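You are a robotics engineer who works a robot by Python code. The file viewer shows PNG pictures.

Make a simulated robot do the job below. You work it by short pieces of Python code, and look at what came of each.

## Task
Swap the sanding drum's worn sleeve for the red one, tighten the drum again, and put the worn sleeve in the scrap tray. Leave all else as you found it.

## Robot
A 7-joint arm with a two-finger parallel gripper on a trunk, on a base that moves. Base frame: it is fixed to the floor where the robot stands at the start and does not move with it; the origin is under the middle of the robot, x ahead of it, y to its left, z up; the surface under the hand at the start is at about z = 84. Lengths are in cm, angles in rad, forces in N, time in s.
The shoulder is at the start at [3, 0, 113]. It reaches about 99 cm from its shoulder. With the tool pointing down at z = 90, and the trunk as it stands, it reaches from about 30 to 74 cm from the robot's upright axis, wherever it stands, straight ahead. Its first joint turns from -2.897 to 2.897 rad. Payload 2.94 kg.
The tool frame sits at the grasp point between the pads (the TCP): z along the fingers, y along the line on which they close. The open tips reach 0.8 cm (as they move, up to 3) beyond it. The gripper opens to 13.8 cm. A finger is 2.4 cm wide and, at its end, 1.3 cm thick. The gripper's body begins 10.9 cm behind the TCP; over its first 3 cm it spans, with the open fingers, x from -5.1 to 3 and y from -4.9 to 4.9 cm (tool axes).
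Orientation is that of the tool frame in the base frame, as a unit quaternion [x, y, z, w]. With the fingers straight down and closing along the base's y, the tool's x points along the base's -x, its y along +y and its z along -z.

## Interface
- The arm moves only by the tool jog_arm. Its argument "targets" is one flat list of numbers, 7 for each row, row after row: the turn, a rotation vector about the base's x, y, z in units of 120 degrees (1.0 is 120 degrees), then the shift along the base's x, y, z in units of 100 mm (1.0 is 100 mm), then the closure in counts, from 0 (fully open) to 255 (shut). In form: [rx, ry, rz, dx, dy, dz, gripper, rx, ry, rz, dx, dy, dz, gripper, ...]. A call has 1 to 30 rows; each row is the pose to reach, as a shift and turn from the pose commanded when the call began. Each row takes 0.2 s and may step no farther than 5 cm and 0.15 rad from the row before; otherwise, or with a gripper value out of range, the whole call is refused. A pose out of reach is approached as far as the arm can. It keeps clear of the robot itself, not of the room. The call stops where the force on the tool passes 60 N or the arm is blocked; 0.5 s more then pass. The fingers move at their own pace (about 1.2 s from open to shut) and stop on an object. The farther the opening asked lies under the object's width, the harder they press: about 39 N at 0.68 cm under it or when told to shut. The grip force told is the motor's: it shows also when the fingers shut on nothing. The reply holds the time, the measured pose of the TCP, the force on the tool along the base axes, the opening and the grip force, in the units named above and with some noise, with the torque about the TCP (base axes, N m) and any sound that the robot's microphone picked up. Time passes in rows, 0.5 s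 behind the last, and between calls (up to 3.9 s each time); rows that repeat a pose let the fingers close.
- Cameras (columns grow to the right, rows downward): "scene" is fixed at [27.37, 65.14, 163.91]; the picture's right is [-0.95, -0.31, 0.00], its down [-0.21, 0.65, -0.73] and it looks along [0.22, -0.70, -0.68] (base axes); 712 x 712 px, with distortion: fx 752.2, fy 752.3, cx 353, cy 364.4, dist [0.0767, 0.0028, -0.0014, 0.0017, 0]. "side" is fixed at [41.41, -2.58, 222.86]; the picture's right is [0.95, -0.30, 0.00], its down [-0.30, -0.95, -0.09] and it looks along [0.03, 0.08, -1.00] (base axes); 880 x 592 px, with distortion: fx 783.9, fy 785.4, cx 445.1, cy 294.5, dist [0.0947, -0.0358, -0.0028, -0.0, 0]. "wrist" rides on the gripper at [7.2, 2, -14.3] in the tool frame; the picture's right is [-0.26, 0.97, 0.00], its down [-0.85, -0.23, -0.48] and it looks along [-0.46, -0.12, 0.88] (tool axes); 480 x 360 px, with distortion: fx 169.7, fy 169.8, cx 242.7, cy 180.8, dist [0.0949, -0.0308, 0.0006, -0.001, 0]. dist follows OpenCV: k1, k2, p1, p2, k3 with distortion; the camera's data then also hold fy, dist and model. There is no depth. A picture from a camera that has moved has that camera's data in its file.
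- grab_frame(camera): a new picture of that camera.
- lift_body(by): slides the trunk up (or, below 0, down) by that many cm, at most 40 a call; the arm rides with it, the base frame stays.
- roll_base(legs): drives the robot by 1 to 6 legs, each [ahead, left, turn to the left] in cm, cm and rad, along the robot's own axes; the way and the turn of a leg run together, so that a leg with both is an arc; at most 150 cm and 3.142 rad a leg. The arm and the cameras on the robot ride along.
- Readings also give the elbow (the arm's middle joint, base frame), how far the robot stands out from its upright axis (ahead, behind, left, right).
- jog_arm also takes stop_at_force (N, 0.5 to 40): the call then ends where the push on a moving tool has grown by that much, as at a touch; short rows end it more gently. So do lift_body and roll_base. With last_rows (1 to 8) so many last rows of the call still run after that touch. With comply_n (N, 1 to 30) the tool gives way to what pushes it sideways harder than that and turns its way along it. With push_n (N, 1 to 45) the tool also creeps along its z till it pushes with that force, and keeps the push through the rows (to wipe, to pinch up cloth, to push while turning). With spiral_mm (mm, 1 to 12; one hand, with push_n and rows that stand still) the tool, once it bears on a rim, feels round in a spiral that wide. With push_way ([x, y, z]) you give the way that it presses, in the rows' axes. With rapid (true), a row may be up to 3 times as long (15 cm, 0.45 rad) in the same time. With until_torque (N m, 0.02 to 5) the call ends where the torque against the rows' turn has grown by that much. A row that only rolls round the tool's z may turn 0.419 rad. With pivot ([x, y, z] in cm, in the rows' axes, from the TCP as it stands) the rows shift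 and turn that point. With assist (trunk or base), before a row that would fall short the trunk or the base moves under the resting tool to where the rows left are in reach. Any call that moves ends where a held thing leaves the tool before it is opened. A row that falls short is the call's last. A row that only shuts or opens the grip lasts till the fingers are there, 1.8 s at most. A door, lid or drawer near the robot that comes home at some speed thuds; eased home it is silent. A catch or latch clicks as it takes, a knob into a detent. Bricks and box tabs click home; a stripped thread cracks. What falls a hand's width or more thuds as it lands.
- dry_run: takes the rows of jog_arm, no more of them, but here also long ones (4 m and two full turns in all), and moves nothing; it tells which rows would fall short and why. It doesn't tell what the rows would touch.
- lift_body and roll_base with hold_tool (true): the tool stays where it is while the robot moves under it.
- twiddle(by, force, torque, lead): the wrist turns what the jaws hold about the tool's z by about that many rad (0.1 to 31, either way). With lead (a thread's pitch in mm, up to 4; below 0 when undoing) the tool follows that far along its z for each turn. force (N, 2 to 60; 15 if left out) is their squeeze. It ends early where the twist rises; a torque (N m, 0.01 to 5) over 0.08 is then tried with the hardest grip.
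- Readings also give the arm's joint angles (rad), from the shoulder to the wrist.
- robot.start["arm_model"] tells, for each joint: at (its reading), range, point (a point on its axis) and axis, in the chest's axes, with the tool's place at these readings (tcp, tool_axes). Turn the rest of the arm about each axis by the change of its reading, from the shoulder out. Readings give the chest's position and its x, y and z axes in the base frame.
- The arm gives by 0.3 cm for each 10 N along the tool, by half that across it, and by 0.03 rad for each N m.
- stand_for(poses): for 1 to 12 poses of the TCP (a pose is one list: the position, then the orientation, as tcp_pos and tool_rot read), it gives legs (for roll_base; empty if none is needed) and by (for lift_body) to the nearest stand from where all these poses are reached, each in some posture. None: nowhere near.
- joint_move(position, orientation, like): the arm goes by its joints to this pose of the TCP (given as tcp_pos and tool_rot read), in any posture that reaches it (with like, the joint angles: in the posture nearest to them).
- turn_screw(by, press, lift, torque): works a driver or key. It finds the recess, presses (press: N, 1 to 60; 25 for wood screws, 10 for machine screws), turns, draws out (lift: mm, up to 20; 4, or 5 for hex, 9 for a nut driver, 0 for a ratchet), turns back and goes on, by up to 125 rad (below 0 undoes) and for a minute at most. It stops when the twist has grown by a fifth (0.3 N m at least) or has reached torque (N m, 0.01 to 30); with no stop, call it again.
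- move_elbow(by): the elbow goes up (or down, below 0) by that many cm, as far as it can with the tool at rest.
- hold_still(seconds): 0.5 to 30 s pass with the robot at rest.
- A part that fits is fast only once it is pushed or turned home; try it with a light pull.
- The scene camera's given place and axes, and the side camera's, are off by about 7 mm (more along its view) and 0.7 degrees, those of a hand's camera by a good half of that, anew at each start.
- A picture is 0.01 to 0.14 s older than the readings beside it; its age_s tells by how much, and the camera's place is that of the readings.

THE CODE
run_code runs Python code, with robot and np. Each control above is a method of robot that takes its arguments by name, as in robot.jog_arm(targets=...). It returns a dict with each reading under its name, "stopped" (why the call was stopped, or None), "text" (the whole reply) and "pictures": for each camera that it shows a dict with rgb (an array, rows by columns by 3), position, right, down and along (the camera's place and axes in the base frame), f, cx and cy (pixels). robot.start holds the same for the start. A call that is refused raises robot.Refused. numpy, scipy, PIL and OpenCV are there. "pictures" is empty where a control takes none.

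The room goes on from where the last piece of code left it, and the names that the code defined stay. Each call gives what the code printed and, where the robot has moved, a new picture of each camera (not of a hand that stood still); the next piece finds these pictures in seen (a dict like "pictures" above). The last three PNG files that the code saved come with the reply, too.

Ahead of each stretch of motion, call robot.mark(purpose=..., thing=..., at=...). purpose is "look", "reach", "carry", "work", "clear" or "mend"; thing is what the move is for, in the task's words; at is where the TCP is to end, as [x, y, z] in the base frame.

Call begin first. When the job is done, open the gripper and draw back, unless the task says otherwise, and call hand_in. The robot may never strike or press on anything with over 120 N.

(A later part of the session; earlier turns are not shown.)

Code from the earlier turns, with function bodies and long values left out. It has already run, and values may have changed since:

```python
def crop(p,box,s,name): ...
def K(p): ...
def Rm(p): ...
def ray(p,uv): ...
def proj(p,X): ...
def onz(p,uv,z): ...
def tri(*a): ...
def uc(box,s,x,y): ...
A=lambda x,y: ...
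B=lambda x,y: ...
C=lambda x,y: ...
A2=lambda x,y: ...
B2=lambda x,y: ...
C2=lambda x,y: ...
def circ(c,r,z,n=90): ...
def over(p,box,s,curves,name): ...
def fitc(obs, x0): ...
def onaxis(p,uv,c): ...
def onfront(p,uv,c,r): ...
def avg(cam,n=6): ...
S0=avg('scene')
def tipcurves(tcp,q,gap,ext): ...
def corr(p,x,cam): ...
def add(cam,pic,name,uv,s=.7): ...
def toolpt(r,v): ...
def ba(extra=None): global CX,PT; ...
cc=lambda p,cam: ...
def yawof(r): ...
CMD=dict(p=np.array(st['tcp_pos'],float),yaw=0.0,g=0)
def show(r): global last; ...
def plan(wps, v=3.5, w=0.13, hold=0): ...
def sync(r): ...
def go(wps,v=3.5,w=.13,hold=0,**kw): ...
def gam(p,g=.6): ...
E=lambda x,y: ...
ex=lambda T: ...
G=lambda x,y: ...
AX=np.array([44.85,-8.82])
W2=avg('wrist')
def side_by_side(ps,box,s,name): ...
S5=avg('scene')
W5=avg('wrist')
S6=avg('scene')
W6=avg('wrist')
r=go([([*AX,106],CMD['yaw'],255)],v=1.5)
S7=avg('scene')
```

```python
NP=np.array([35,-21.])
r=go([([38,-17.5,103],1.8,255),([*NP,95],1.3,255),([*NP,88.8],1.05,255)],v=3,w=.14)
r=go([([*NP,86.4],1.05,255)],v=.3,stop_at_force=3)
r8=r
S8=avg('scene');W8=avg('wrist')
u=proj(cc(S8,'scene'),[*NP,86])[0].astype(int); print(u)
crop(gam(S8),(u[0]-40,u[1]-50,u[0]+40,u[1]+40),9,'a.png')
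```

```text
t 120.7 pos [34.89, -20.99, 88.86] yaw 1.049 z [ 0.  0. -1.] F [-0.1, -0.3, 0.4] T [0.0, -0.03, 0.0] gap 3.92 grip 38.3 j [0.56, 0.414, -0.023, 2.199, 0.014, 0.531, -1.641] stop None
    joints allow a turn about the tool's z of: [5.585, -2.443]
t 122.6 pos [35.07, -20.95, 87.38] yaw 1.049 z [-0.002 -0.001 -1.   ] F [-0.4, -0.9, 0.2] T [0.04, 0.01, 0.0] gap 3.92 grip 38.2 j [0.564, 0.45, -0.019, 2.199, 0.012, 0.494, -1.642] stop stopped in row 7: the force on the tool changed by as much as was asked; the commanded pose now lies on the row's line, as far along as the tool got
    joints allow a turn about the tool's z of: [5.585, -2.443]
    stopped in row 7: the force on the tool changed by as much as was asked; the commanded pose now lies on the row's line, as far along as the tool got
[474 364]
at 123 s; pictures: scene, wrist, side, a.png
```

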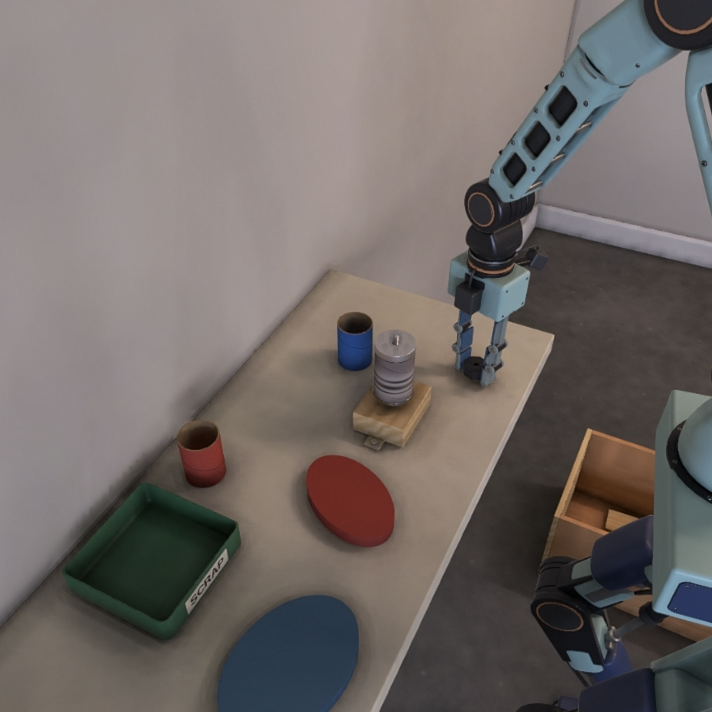

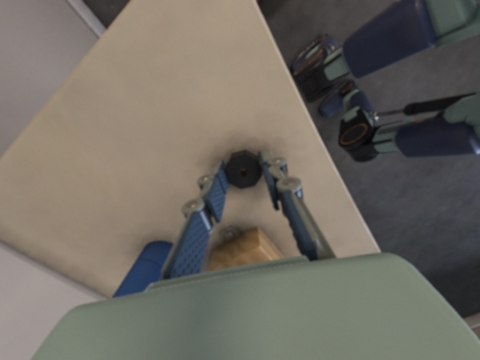

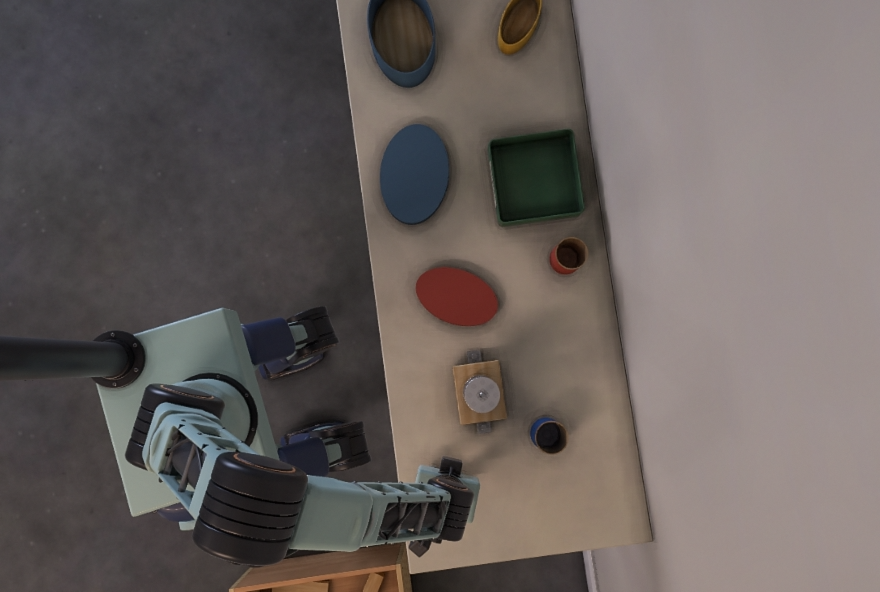

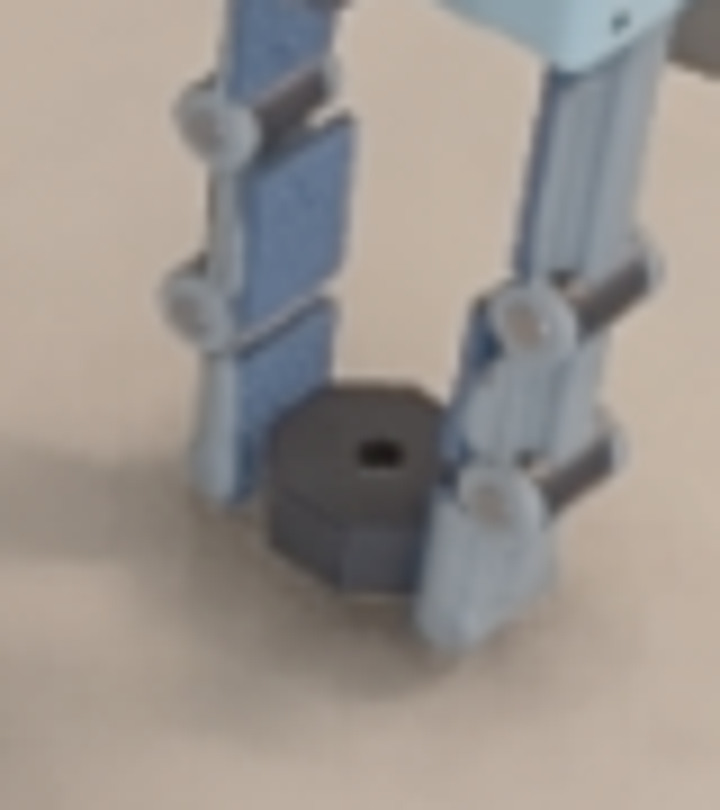

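```python
NUTP=np.array([35.0,-20.97,87.36]); CMD['p']=NUTP.copy(); CMD['yaw']=1.05
robot.mark(purpose='clear',thing="the drum's nut",at=[35,-21,92])
r=go([(NUTP,1.05,150)])
robot.mark(purpose='reach',thing="the drum's washer",at=[*AX,100.1])
r=go([([35,-21,93],1.05,130),([37.5,-18,102],1.05,125),([43,-11,105.2],1.05,125),([*AX,103.5],1.05,125),([*AX,100.1],1.05,125)],v=3)
r9=r
S9=avg('scene');W9=avg('wrist')
cv=tipcurves(np.array(r['tcp_pos']),r['tool_rot'],r['finger_gap'],2.5)
over(cc(gam(S9),'scene'),(350,305,440,385),10,cv+[circ(AX,2.72,97.15,60)],'a.png')
over(cc(gam(W9),'wrist'),(180,120,310,240),7,cv+[circ(AX,2.75,98.27,60)],'b.png')
```

```text
t 123.3 pos [35.06, -20.94, 87.38] yaw 1.049 z [-0.002 -0.001 -1.   ] F [0.2, -0.2, -0.9] T [-0.02, -0.03, 0.01] gap 5.66 grip 0.2 j [0.564, 0.45, -0.019, 2.199, 0.012, 0.494, -1.642] stop None
    mean force: [-0.07, -0.31, 0.05]
    joints allow a turn about the tool's z of: [5.585, -2.443]
t 126.2 pos [44.83, -8.8, 100.23] yaw 1.047 z [-0.007  0.    -1.   ] F [-0.7, -0.3, -0.1] T [-0.03, 0.02, -0.03] gap 7.03 grip 0.1 j [0.302, 0.286, 0.112, 1.958, -0.04, 0.904, -1.222] stop None
    joints allow a turn about the tool's z of: [5.236, -1.92]
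at 126 s; pictures: scene, wrist, side, a.png, b.png
```

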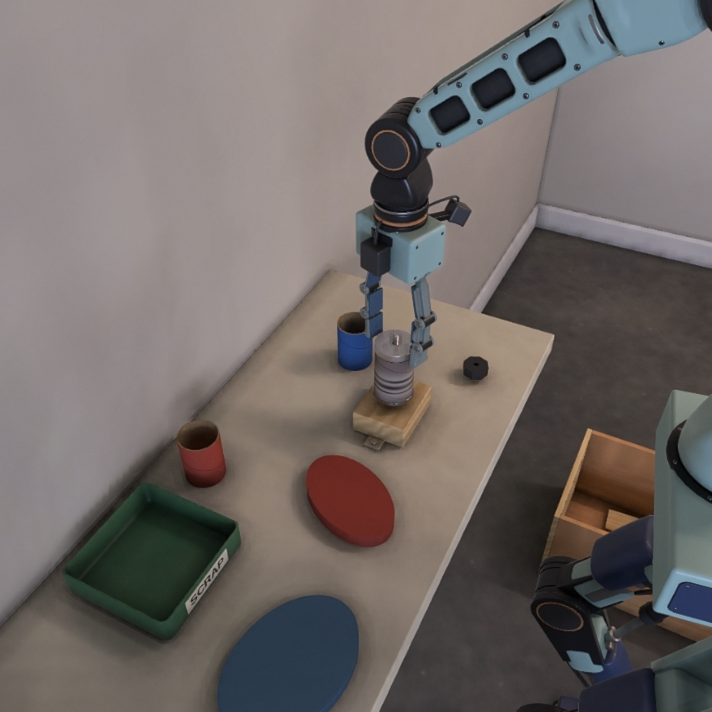

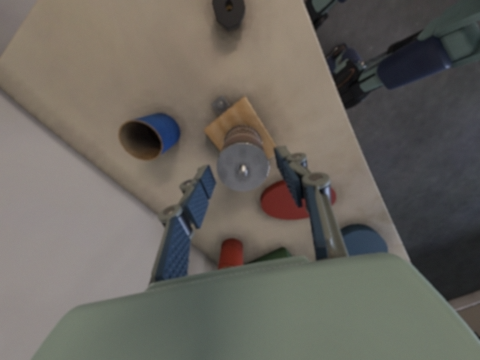

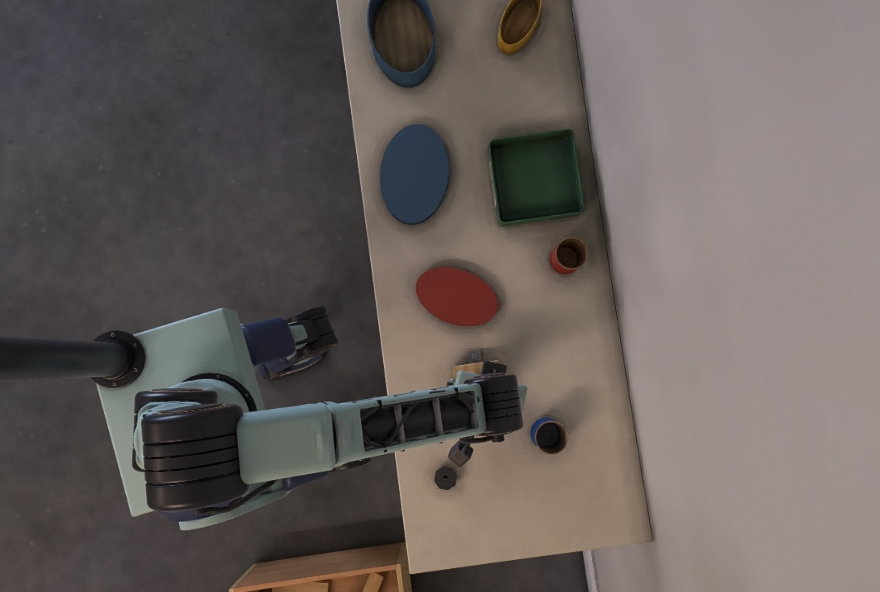

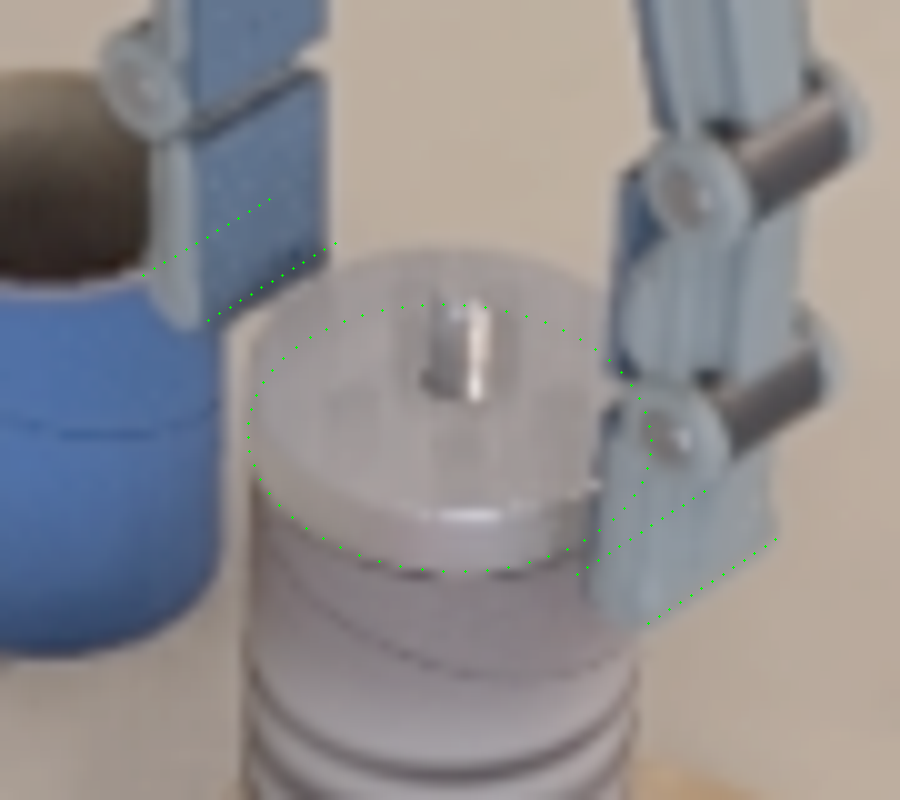

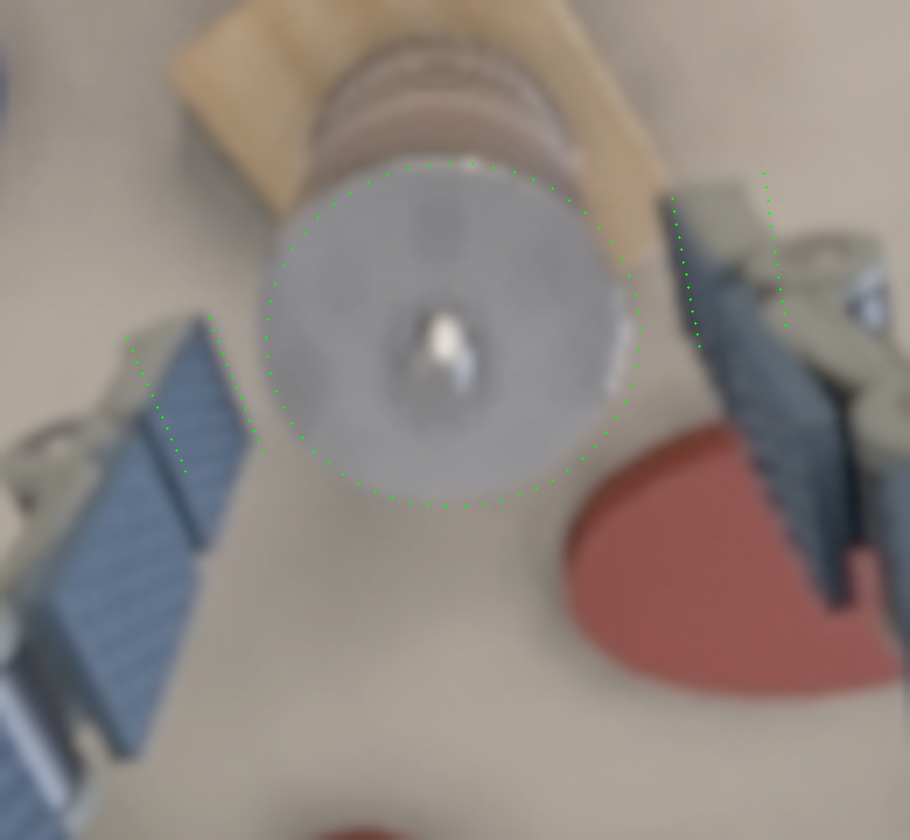

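```python
r=go([([*AX,100.1],1.05,190)],hold=2)
r10=r; W10=avg('wrist',3)
robot.mark(purpose='carry',thing="the drum's washer",at=[44,-27,85.7])
r=go([([*AX,104.3],1.05,190)],v=.9,stop_at_force=15)
r11=r
S11=avg('scene');W11=avg('wrist')
crop(gam(S11),(350,285,440,385),10,'a.png')
side_by_side([gam(W10),gam(W11)],(200,120,290,210),7,'b.png')
```

```text
t 127.6 pos [44.84, -8.81, 100.24] yaw 1.047 z [-0.007  0.    -1.   ] F [-1.2, -0.2, -0.5] T [-0.01, -0.01, 0.0] gap 5.47 grip 36.6 j [0.304, 0.286, 0.112, 1.958, -0.038, 0.904, -1.222] stop None
    mean force: [0.32, -0.19, -0.06]
    joints allow a turn about the tool's z of: [5.236, -1.92]
t 129.8 pos [44.66, -8.92, 104.32] yaw 1.047 z [-0.007  0.    -1.   ] F [-0.7, -0.1, -1.0] T [0.0, 0.0, -0.02] gap 5.47 grip 36.2 j [0.309, 0.227, 0.113, 1.906, -0.03, 1.016, -1.232] stop None
    joints allow a turn about the tool's z of: [4.363, -1.92]
at 130 s; pictures: scene, wrist, side, a.png, b.png
```

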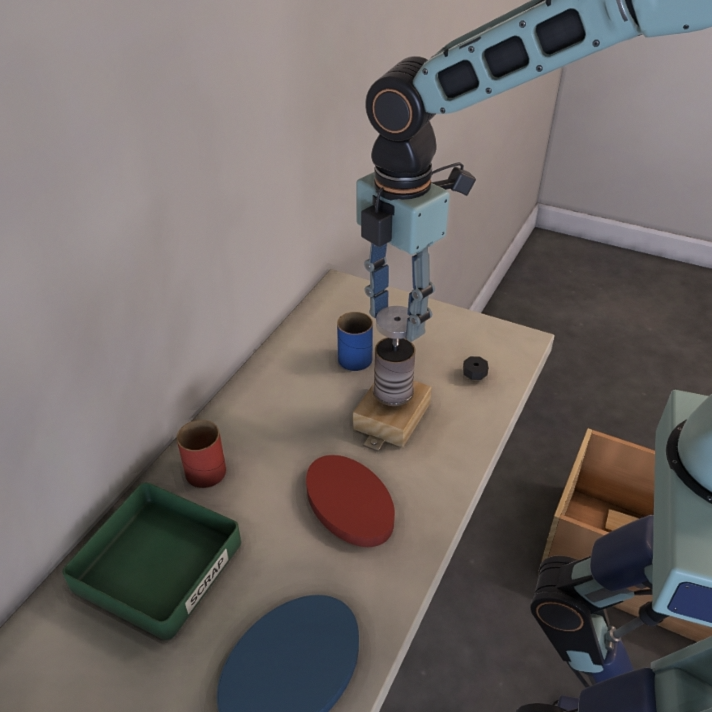

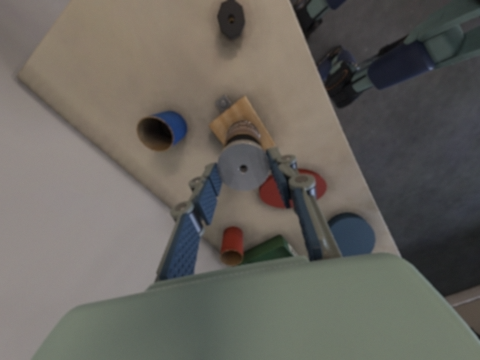

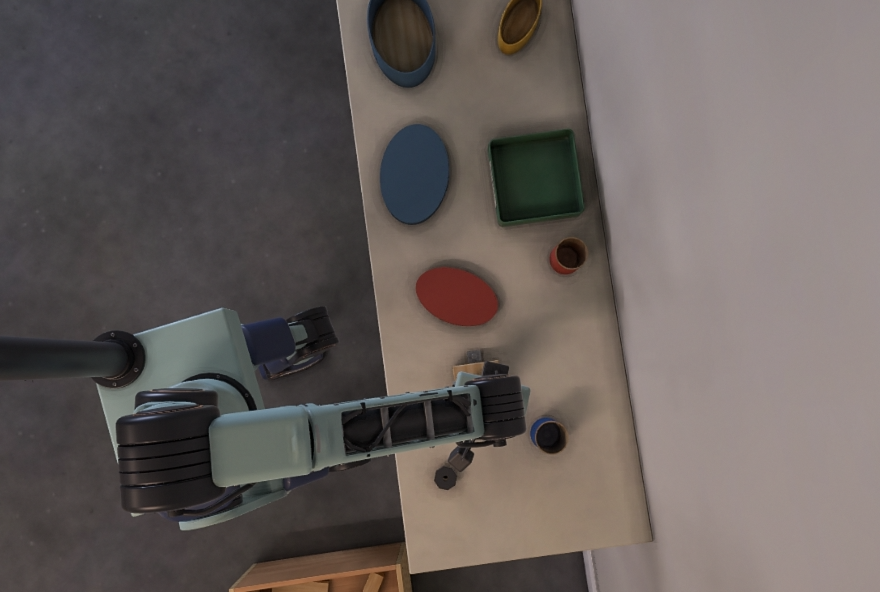

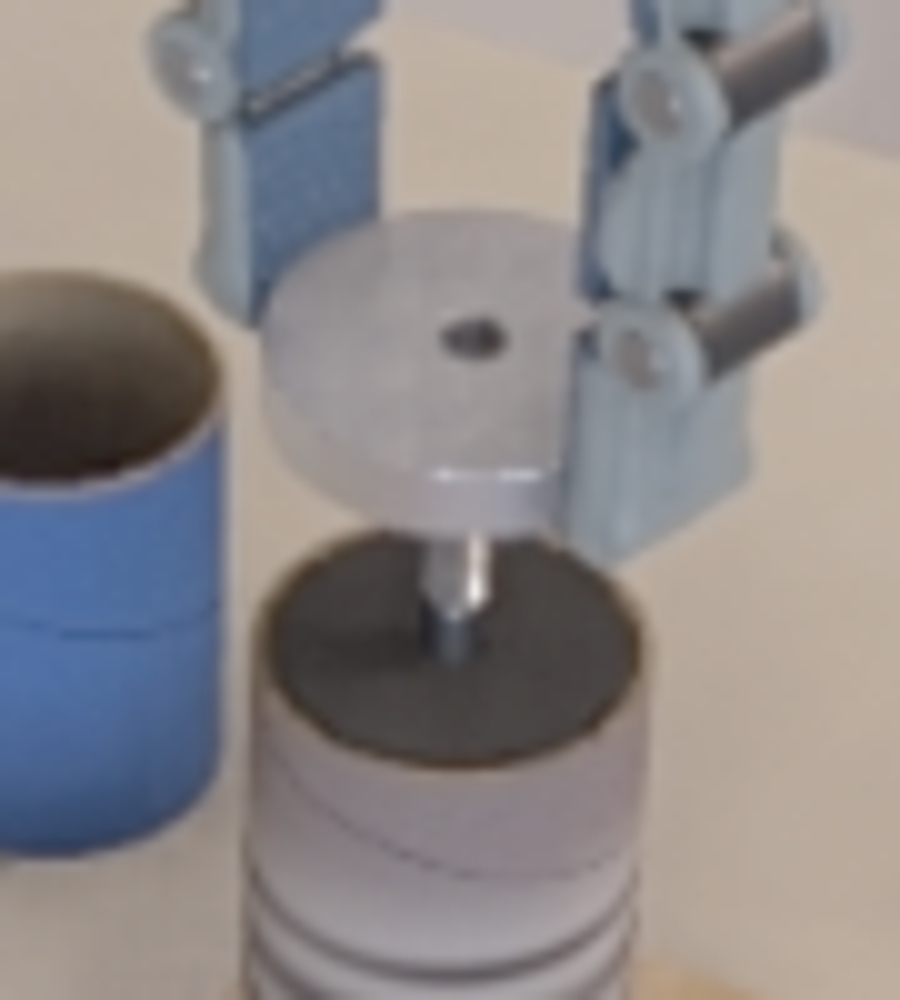

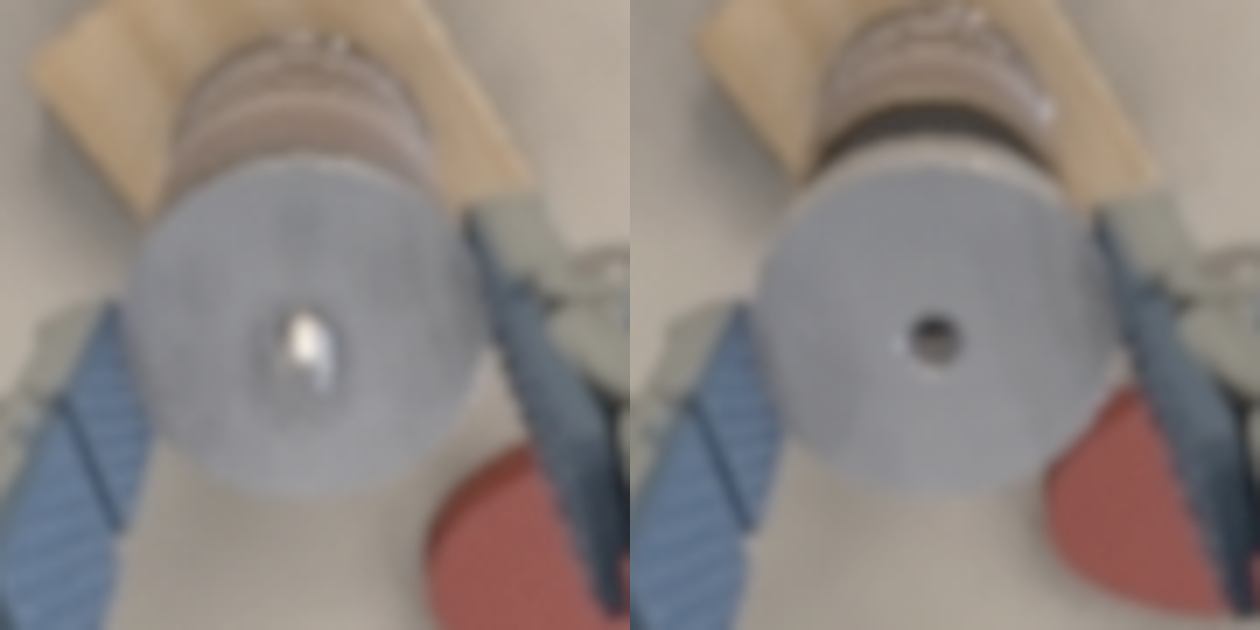

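```python
WP=np.array([44,-27.])
robot.mark(purpose='carry',thing="the drum's washer",at=[44,-27,86.9])
r=go([([44.3,-20,102.5],1.05,190),([*WP,94],1.05,190),([*WP,88.2],1.05,190)],v=3)
r=go([([*WP,86.2],1.05,190)],v=.3,stop_at_force=3)
r12=r
S12=avg('scene');W12=avg('wrist');D12=avg('side')
u=proj(cc(S12,'scene'),[*WP,86])[0].astype(int); print(u)
crop(gam(S12),(u[0]-45,u[1]-40,u[0]+45,u[1]+80),8,'a.png')
crop(gam(D12),(445,340,520,440),8,'b.png')
```

```text
t 132.5 pos [43.93, -27.04, 88.33] yaw 1.047 z [-0.006  0.003 -1.   ] F [-0.8, 0.0, -0.3] T [-0.01, 0.0, 0.0] gap 5.47 grip 36.8 j [0.59, 0.628, 0.01, 1.812, -0.012, 0.705, -1.623] stop None
    joints allow a turn about the tool's z of: [5.411, -2.269]
t 134.4 pos [43.87, -26.91, 87.01] yaw 1.047 z [-0.007  0.    -1.   ] F [-0.7, -0.3, 1.0] T [0.0, 0.03, -0.03] gap 5.47 grip 36.7 j [0.59, 0.656, 0.012, 1.81, -0.014, 0.681, -1.62] stop stopped in row 7: the force on the tool changed by as much as was asked; the commanded pose now lies on the row's line, as far along as the tool got
    joints allow a turn about the tool's z of: [5.411, -2.269]
    stopped in row 7: the force on the tool changed by as much as was asked; the commanded pose now lies on the row's line, as far along as the tool got
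[426 329]
at 134 s; pictures: scene, wrist, side, a.png, b.png
```

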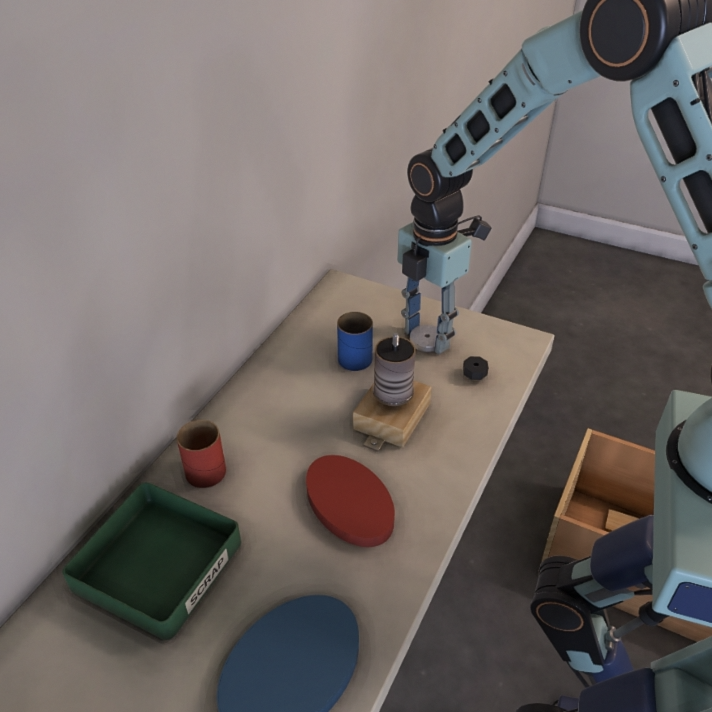

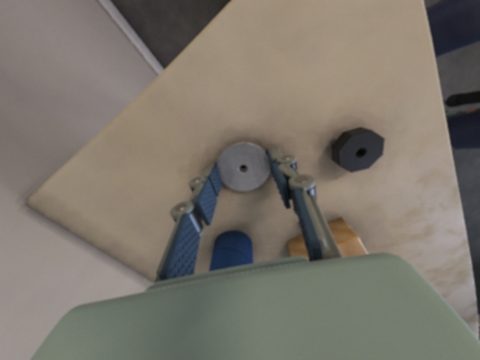

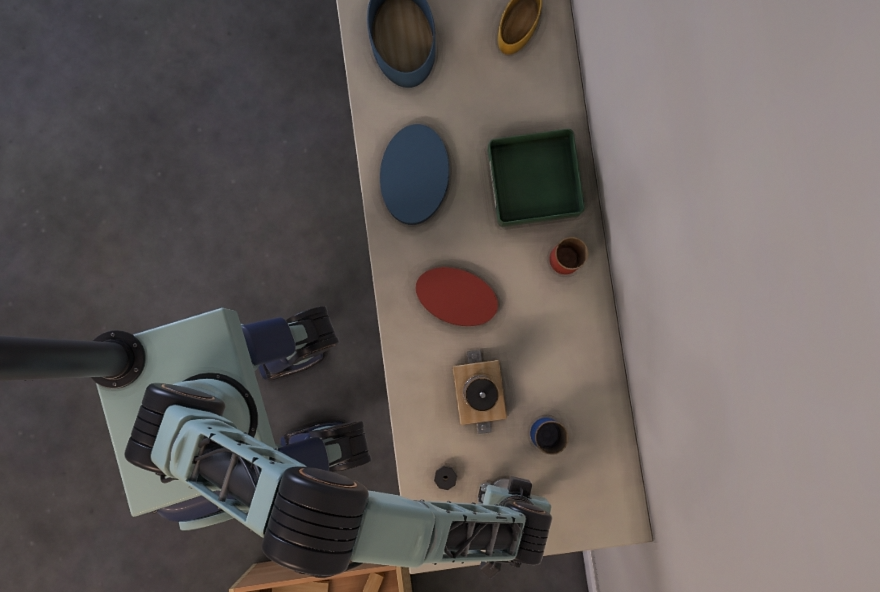

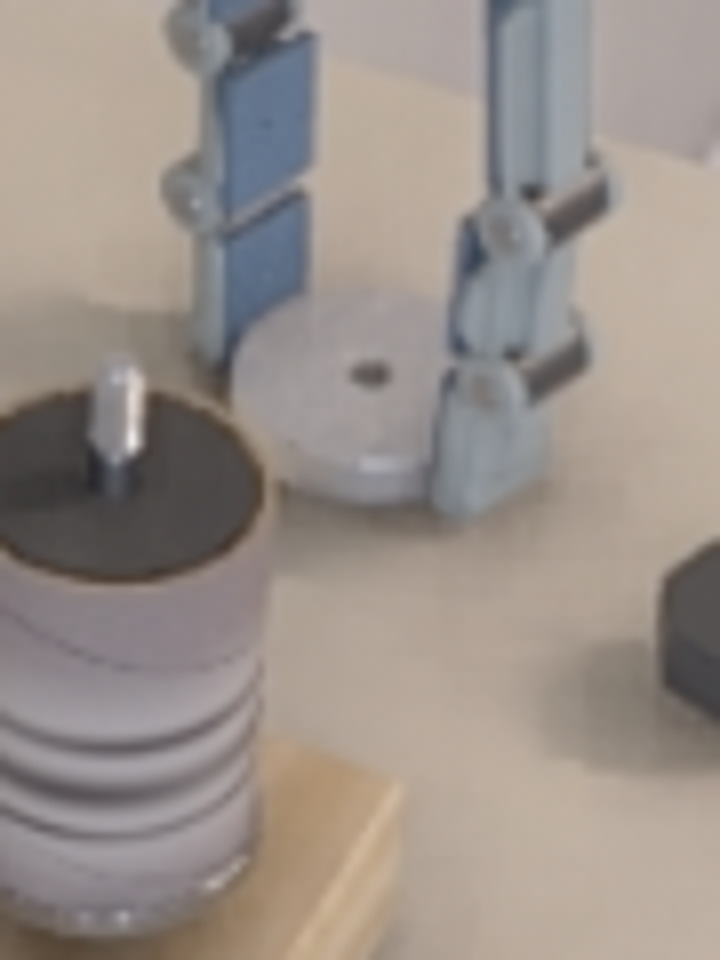

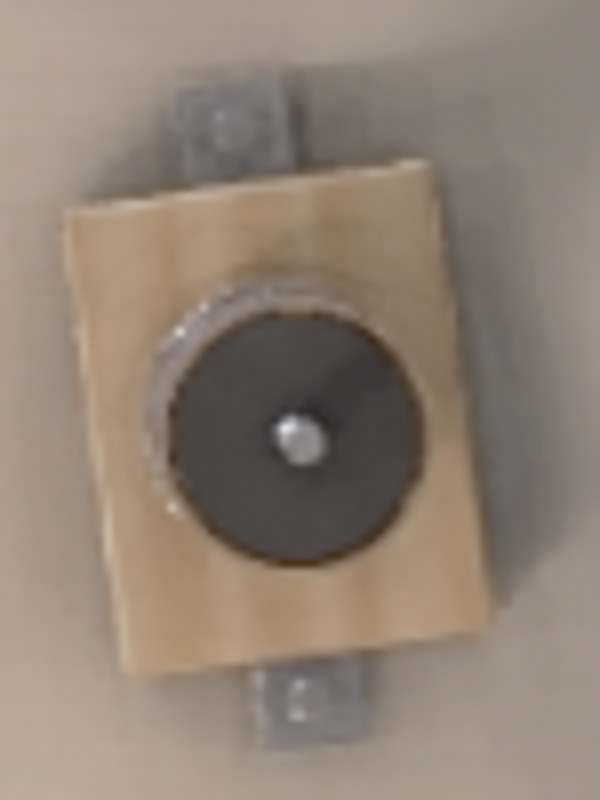

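```python
d12=cc(gam(D12),'side')
crop(gam(D12),(540,110,660,330),5,'a.png')
for u in [(652,541),(632,400),(611,255),(597,170),(588,110)]: print(u,onz(d12,u,83.8).round(2))
for u in [(152,562),(568,510),(514,97),(97,158)]: print('tray',onz(d12,B2(*u)[1],87.8).round(2))
s12=cc(gam(S12),'scene')
for u in [(329,272),(240,368),(150,465),(0,628)]: print(u,onz(s12,u,83.8).round(2))
crop(gam(S12),(120,400,260,520),6,'b.png')
```

```text
(652, 541) [ 65.27 -41.49  83.8 ]
(632, 400) [ 69.72 -18.13  83.8 ]
(611, 255) [74.26  7.   83.8 ]
(597, 170) [76.62 22.18 83.8 ]
(588, 110) [78.41 32.96 83.8 ]
tray [56.92 17.88 87.8 ]
tray [71.12 15.3  87.8 ]
tray [73.76 29.58 87.8 ]
tray [59.36 31.92 87.8 ]
(329, 272) [ 65.21 -40.1   83.8 ]
(240, 368) [ 70.29 -11.67  83.8 ]
(150, 465) [74.11 10.04 83.8 ]
(0, 628) [78.45 36.02 83.8 ]
at 134 s; pictures: a.png, b.png
```

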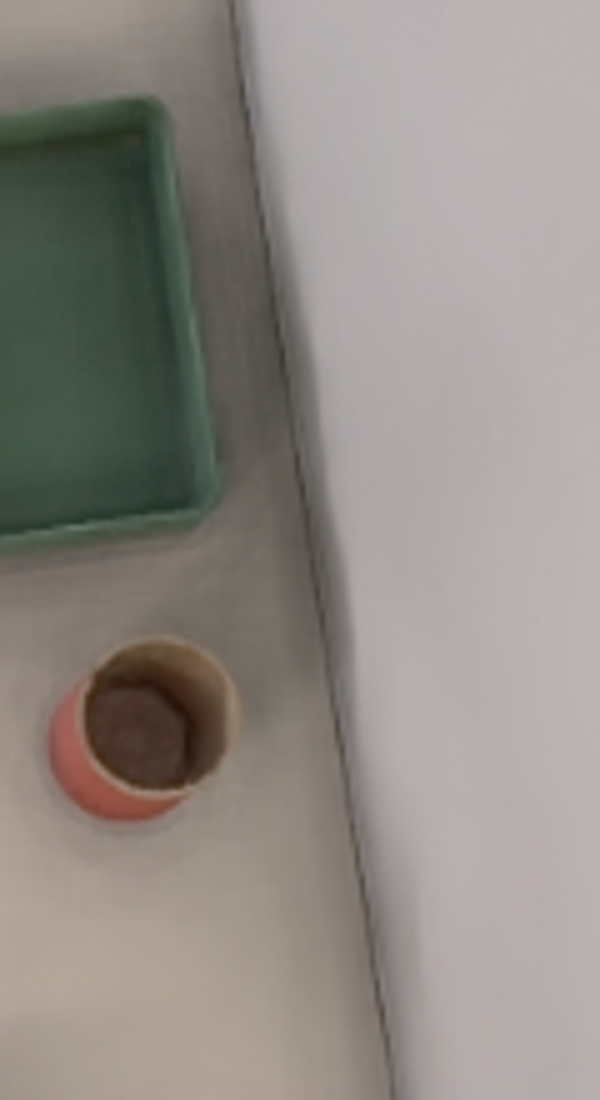

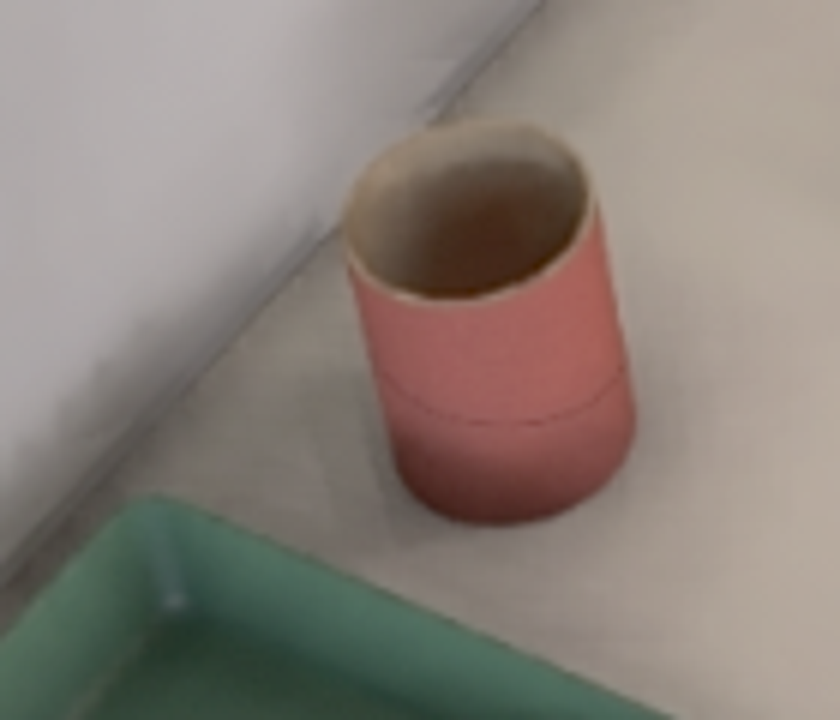

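```python
WASHP=np.array([43.88,-26.93,87.0]); CMD['p']=WASHP.copy(); CMD['yaw']=1.05
YS=-0.17
robot.mark(purpose='clear',thing="the drum's washer",at=[43.9,-26.9,92])
r=go([(WASHP,1.05,130)])
robot.mark(purpose='reach',thing="the worn sleeve",at=[*AX,97.1])
r=go([([43.9,-26.9,93],1.0,120),([44.1,-23,102],.55,118),([44.7,-12,105.2],0,118),([*AX,103],YS,118),([*AX,97.1],YS,118)],v=3,w=.14)
r13=r
S13=avg('scene');W13=avg('wrist')
over(cc(gam(W13),'wrist'),(180,110,310,240),7,[circ(AX,2.7,97.15,60)],'b.png')
```

```text
t 135.1 pos [43.87, -26.91, 87.01] yaw 1.047 z [-0.007  0.    -1.   ] F [-0.3, -0.5, 0.0] T [0.02, 0.02, 0.02] gap 6.69 grip 0.0 j [0.59, 0.656, 0.012, 1.81, -0.014, 0.681, -1.62] stop None
    mean force: [-0.09, 0.26, 0.13]
    joints allow a turn about the tool's z of: [5.411, -2.269]
t 138.7 pos [44.88, -8.84, 96.99] yaw -0.168 z [ 0.     0.002 -1.   ] F [0.4, -0.9, 0.5] T [-0.02, 0.02, 0.02] gap 7.4 grip 0.0 j [0.134, 0.339, -0.089, 1.993, 0.045, 0.813, -0.082] stop None
    joints allow a turn about the tool's z of: [4.014, -3.84]
at 139 s; pictures: scene, wrist, side, b.png
```

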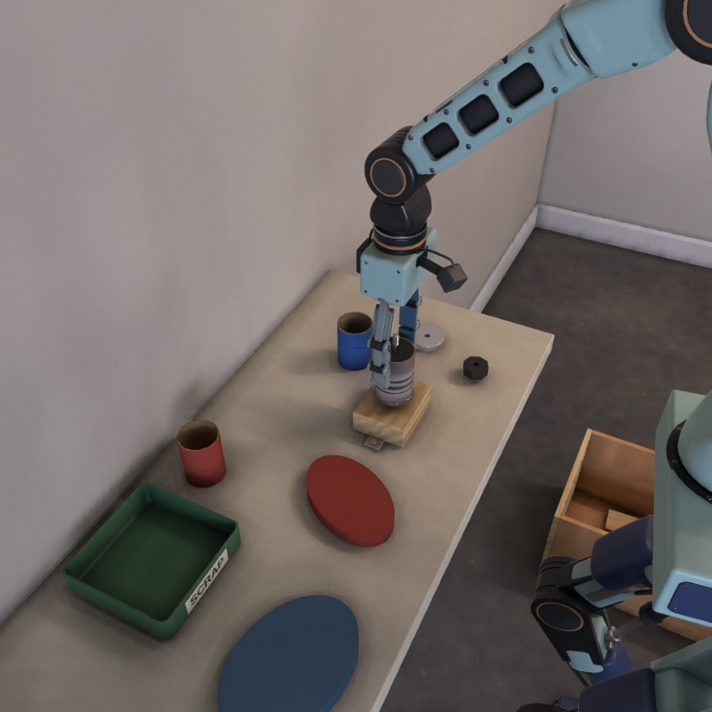

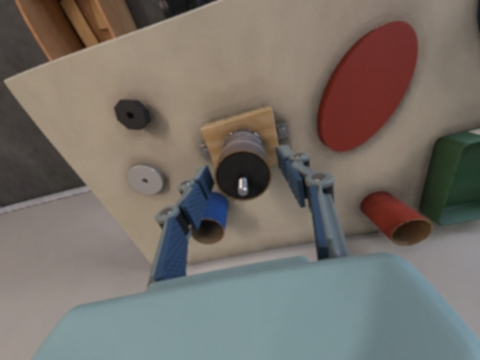

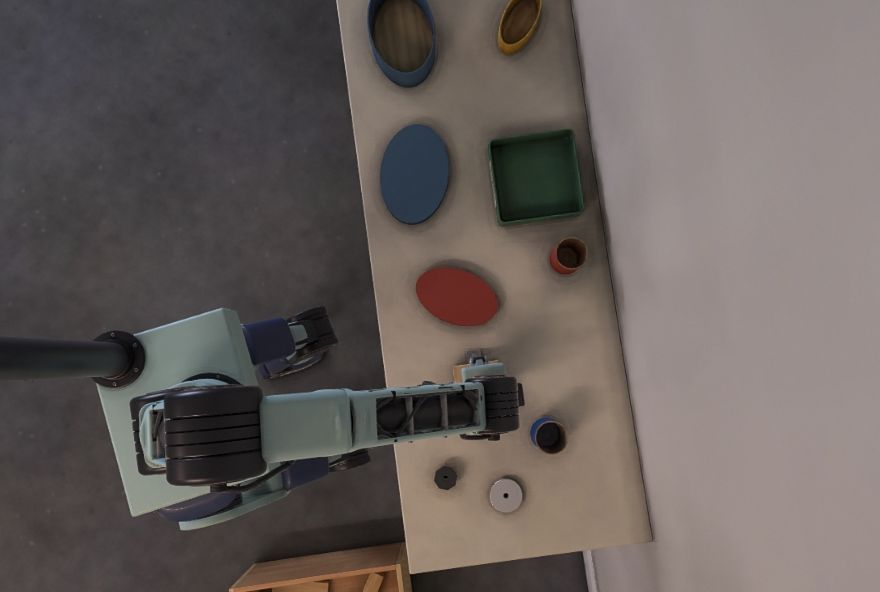

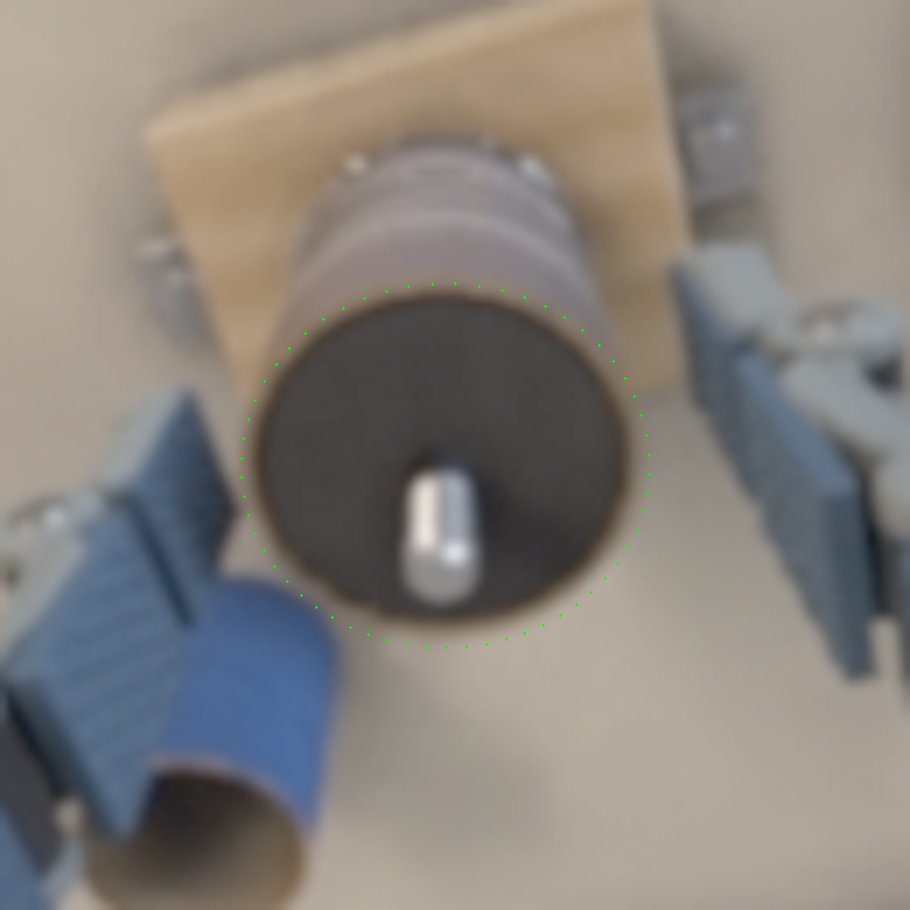

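```python
r=go([([*AX,97.1],YS,164)],hold=3)
r14=r; W14=avg('wrist',4)
robot.mark(purpose='work',thing="the worn sleeve (pull off the drum)",at=[*AX,108.6])
r=go([([*AX,99.6],YS,164)],v=.5,stop_at_force=25)
r15=r
S15=avg('scene');W15=avg('wrist')
crop(gam(S15),(350,305,440,425),8,'a.png')
side_by_side([gam(W14),gam(W15)],(200,120,290,210),7,'b.png')
```

```text
t 140.5 pos [44.9, -8.97, 97.09] yaw -0.168 z [ 0.     0.002 -1.   ] F [0.4, -0.2, 0.8] T [-0.01, 0.0, 0.02] gap 5.59 grip 30.9 j [0.134, 0.337, -0.089, 1.991, 0.047, 0.815, -0.084] stop None
    mean force: [0.0, -0.02, -0.06]
    joints allow a turn about the tool's z of: [4.014, -3.84]
t 142.1 pos [44.95, -8.98, 99.72] yaw -0.168 z [ 0.     0.002 -1.   ] F [-0.5, -0.3, 1.0] T [0.0, 0.0, 0.02] gap 5.59 grip 30.8 j [0.133, 0.293, -0.093, 1.967, 0.04, 0.883, -0.079] stop None
    joints allow a turn about the tool's z of: [4.014, -3.142]
at 142 s; pictures: scene, wrist, side, a.png, b.png
```

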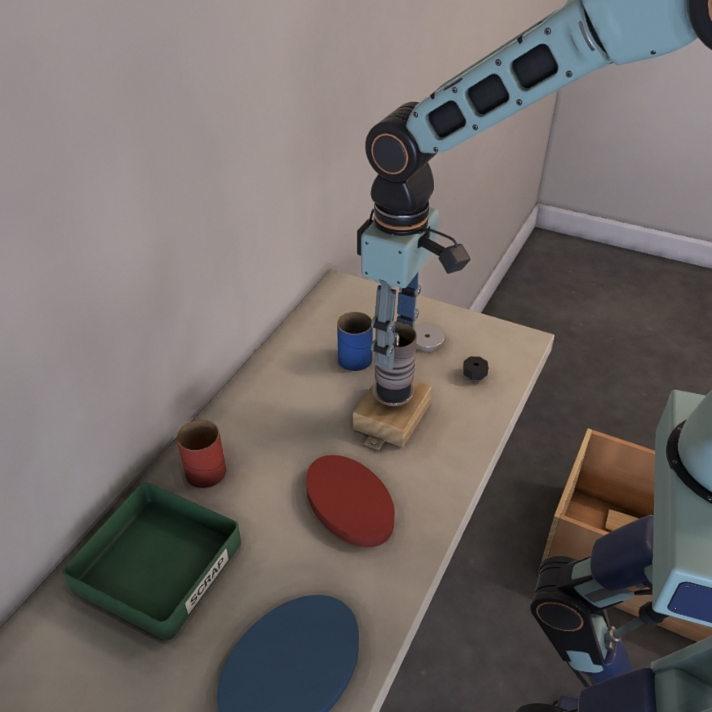

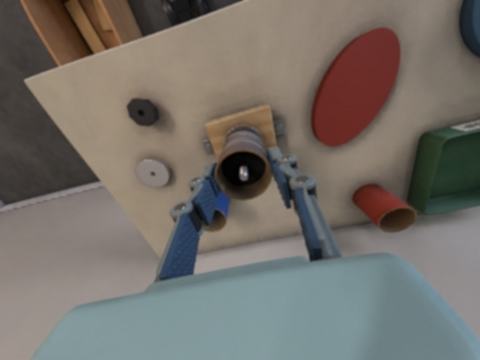

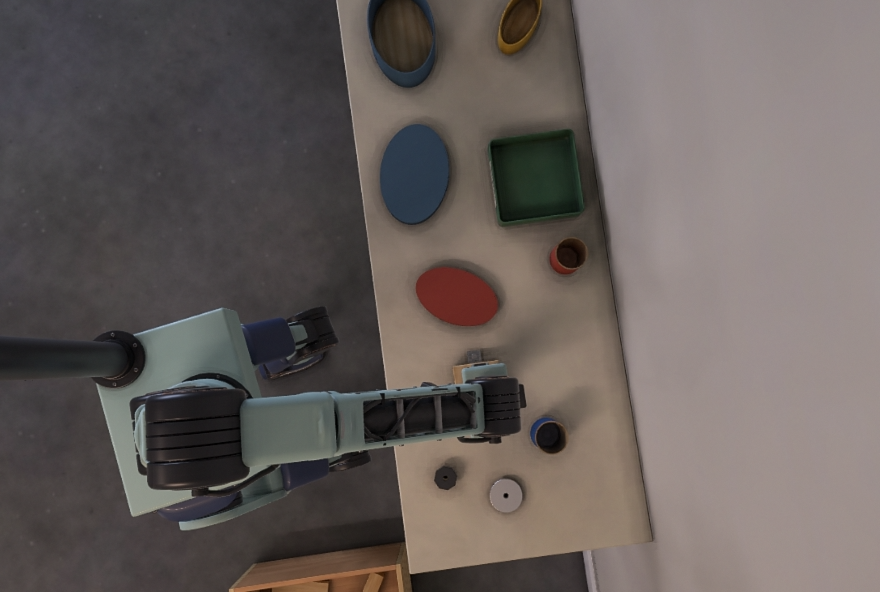

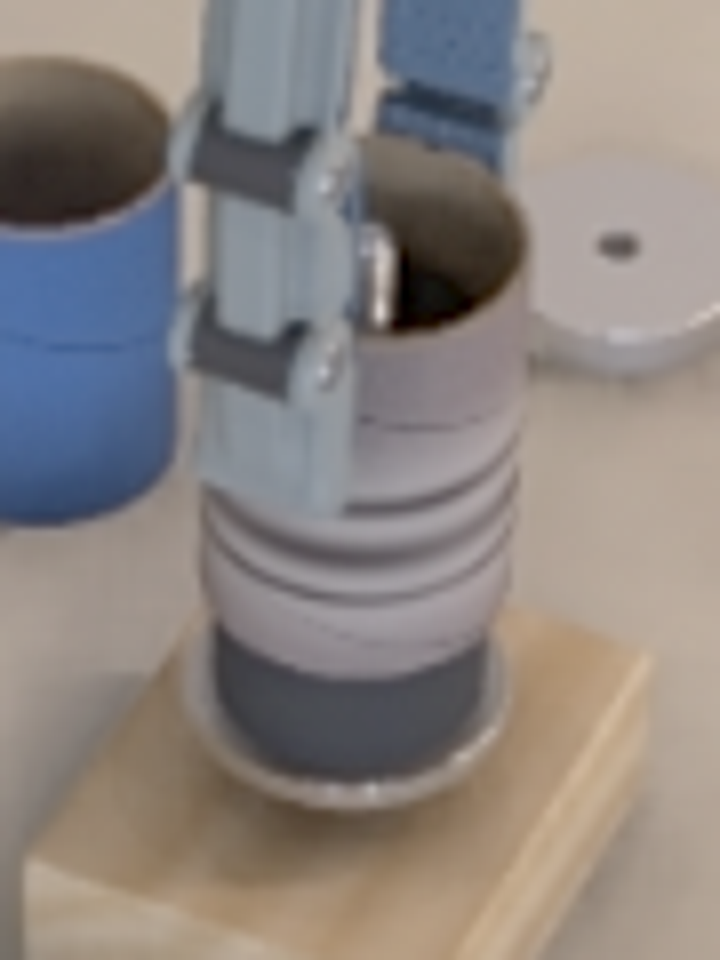

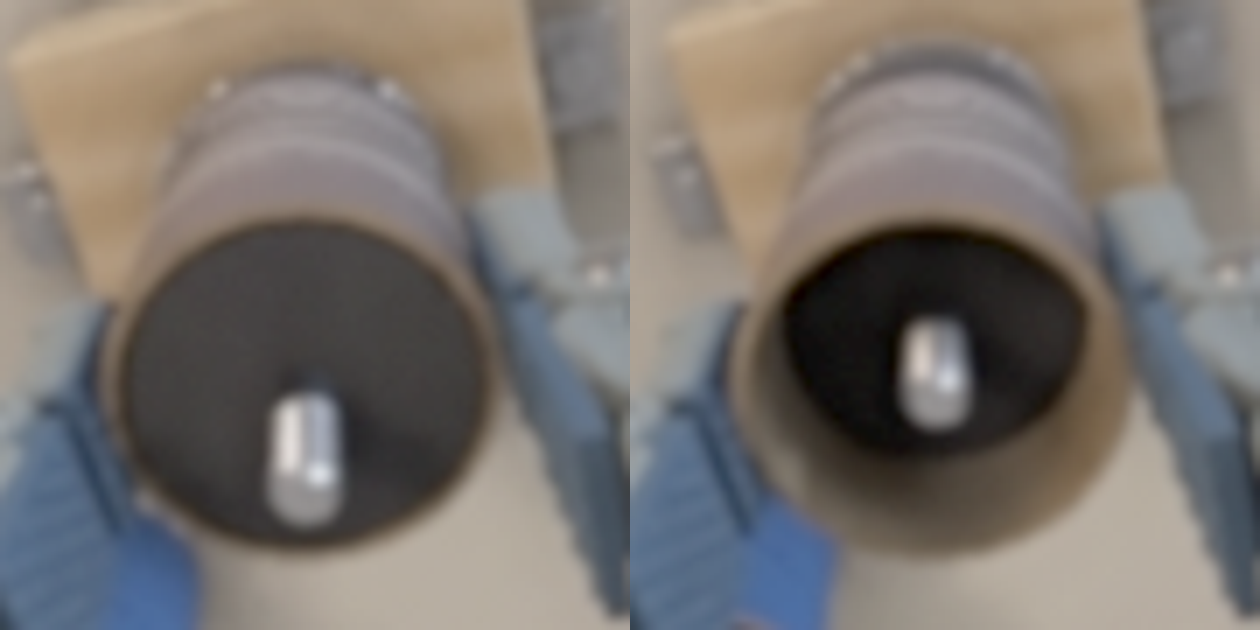

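```python
r=go([([*AX,107],YS,164)],v=1.6)
r16=r; W16=avg('wrist',4); S16=avg('scene',4)
TP=np.array([64.3,23.7])
wps=[([45.3,-8.2,109.3],YS,164),([53,6,108],YS,164),([62.5,21,102],YS,164),([*TP,97],YS,164),([*TP,93],YS,164)]
print(robot.dry_run(targets=plan(wps))['text'])
side_by_side([gam(W14),gam(W16)],(200,110,290,210),7,'b.png')
```

```text
t 143.7 pos [45.04, -8.94, 106.92] yaw -0.168 z [ 0.     0.002 -1.   ] F [0.8, 0.3, -1.2] T [0.03, 0.01, -0.02] gap 5.41 grip 20.5 j [0.126, 0.197, -0.096, 1.862, 0.026, 1.084, -0.065] stop None
    joints allow a turn about the tool's z of: [3.142, -2.967]
every row is in reach
at 144 s; pictures: scene, wrist, side, b.png
```

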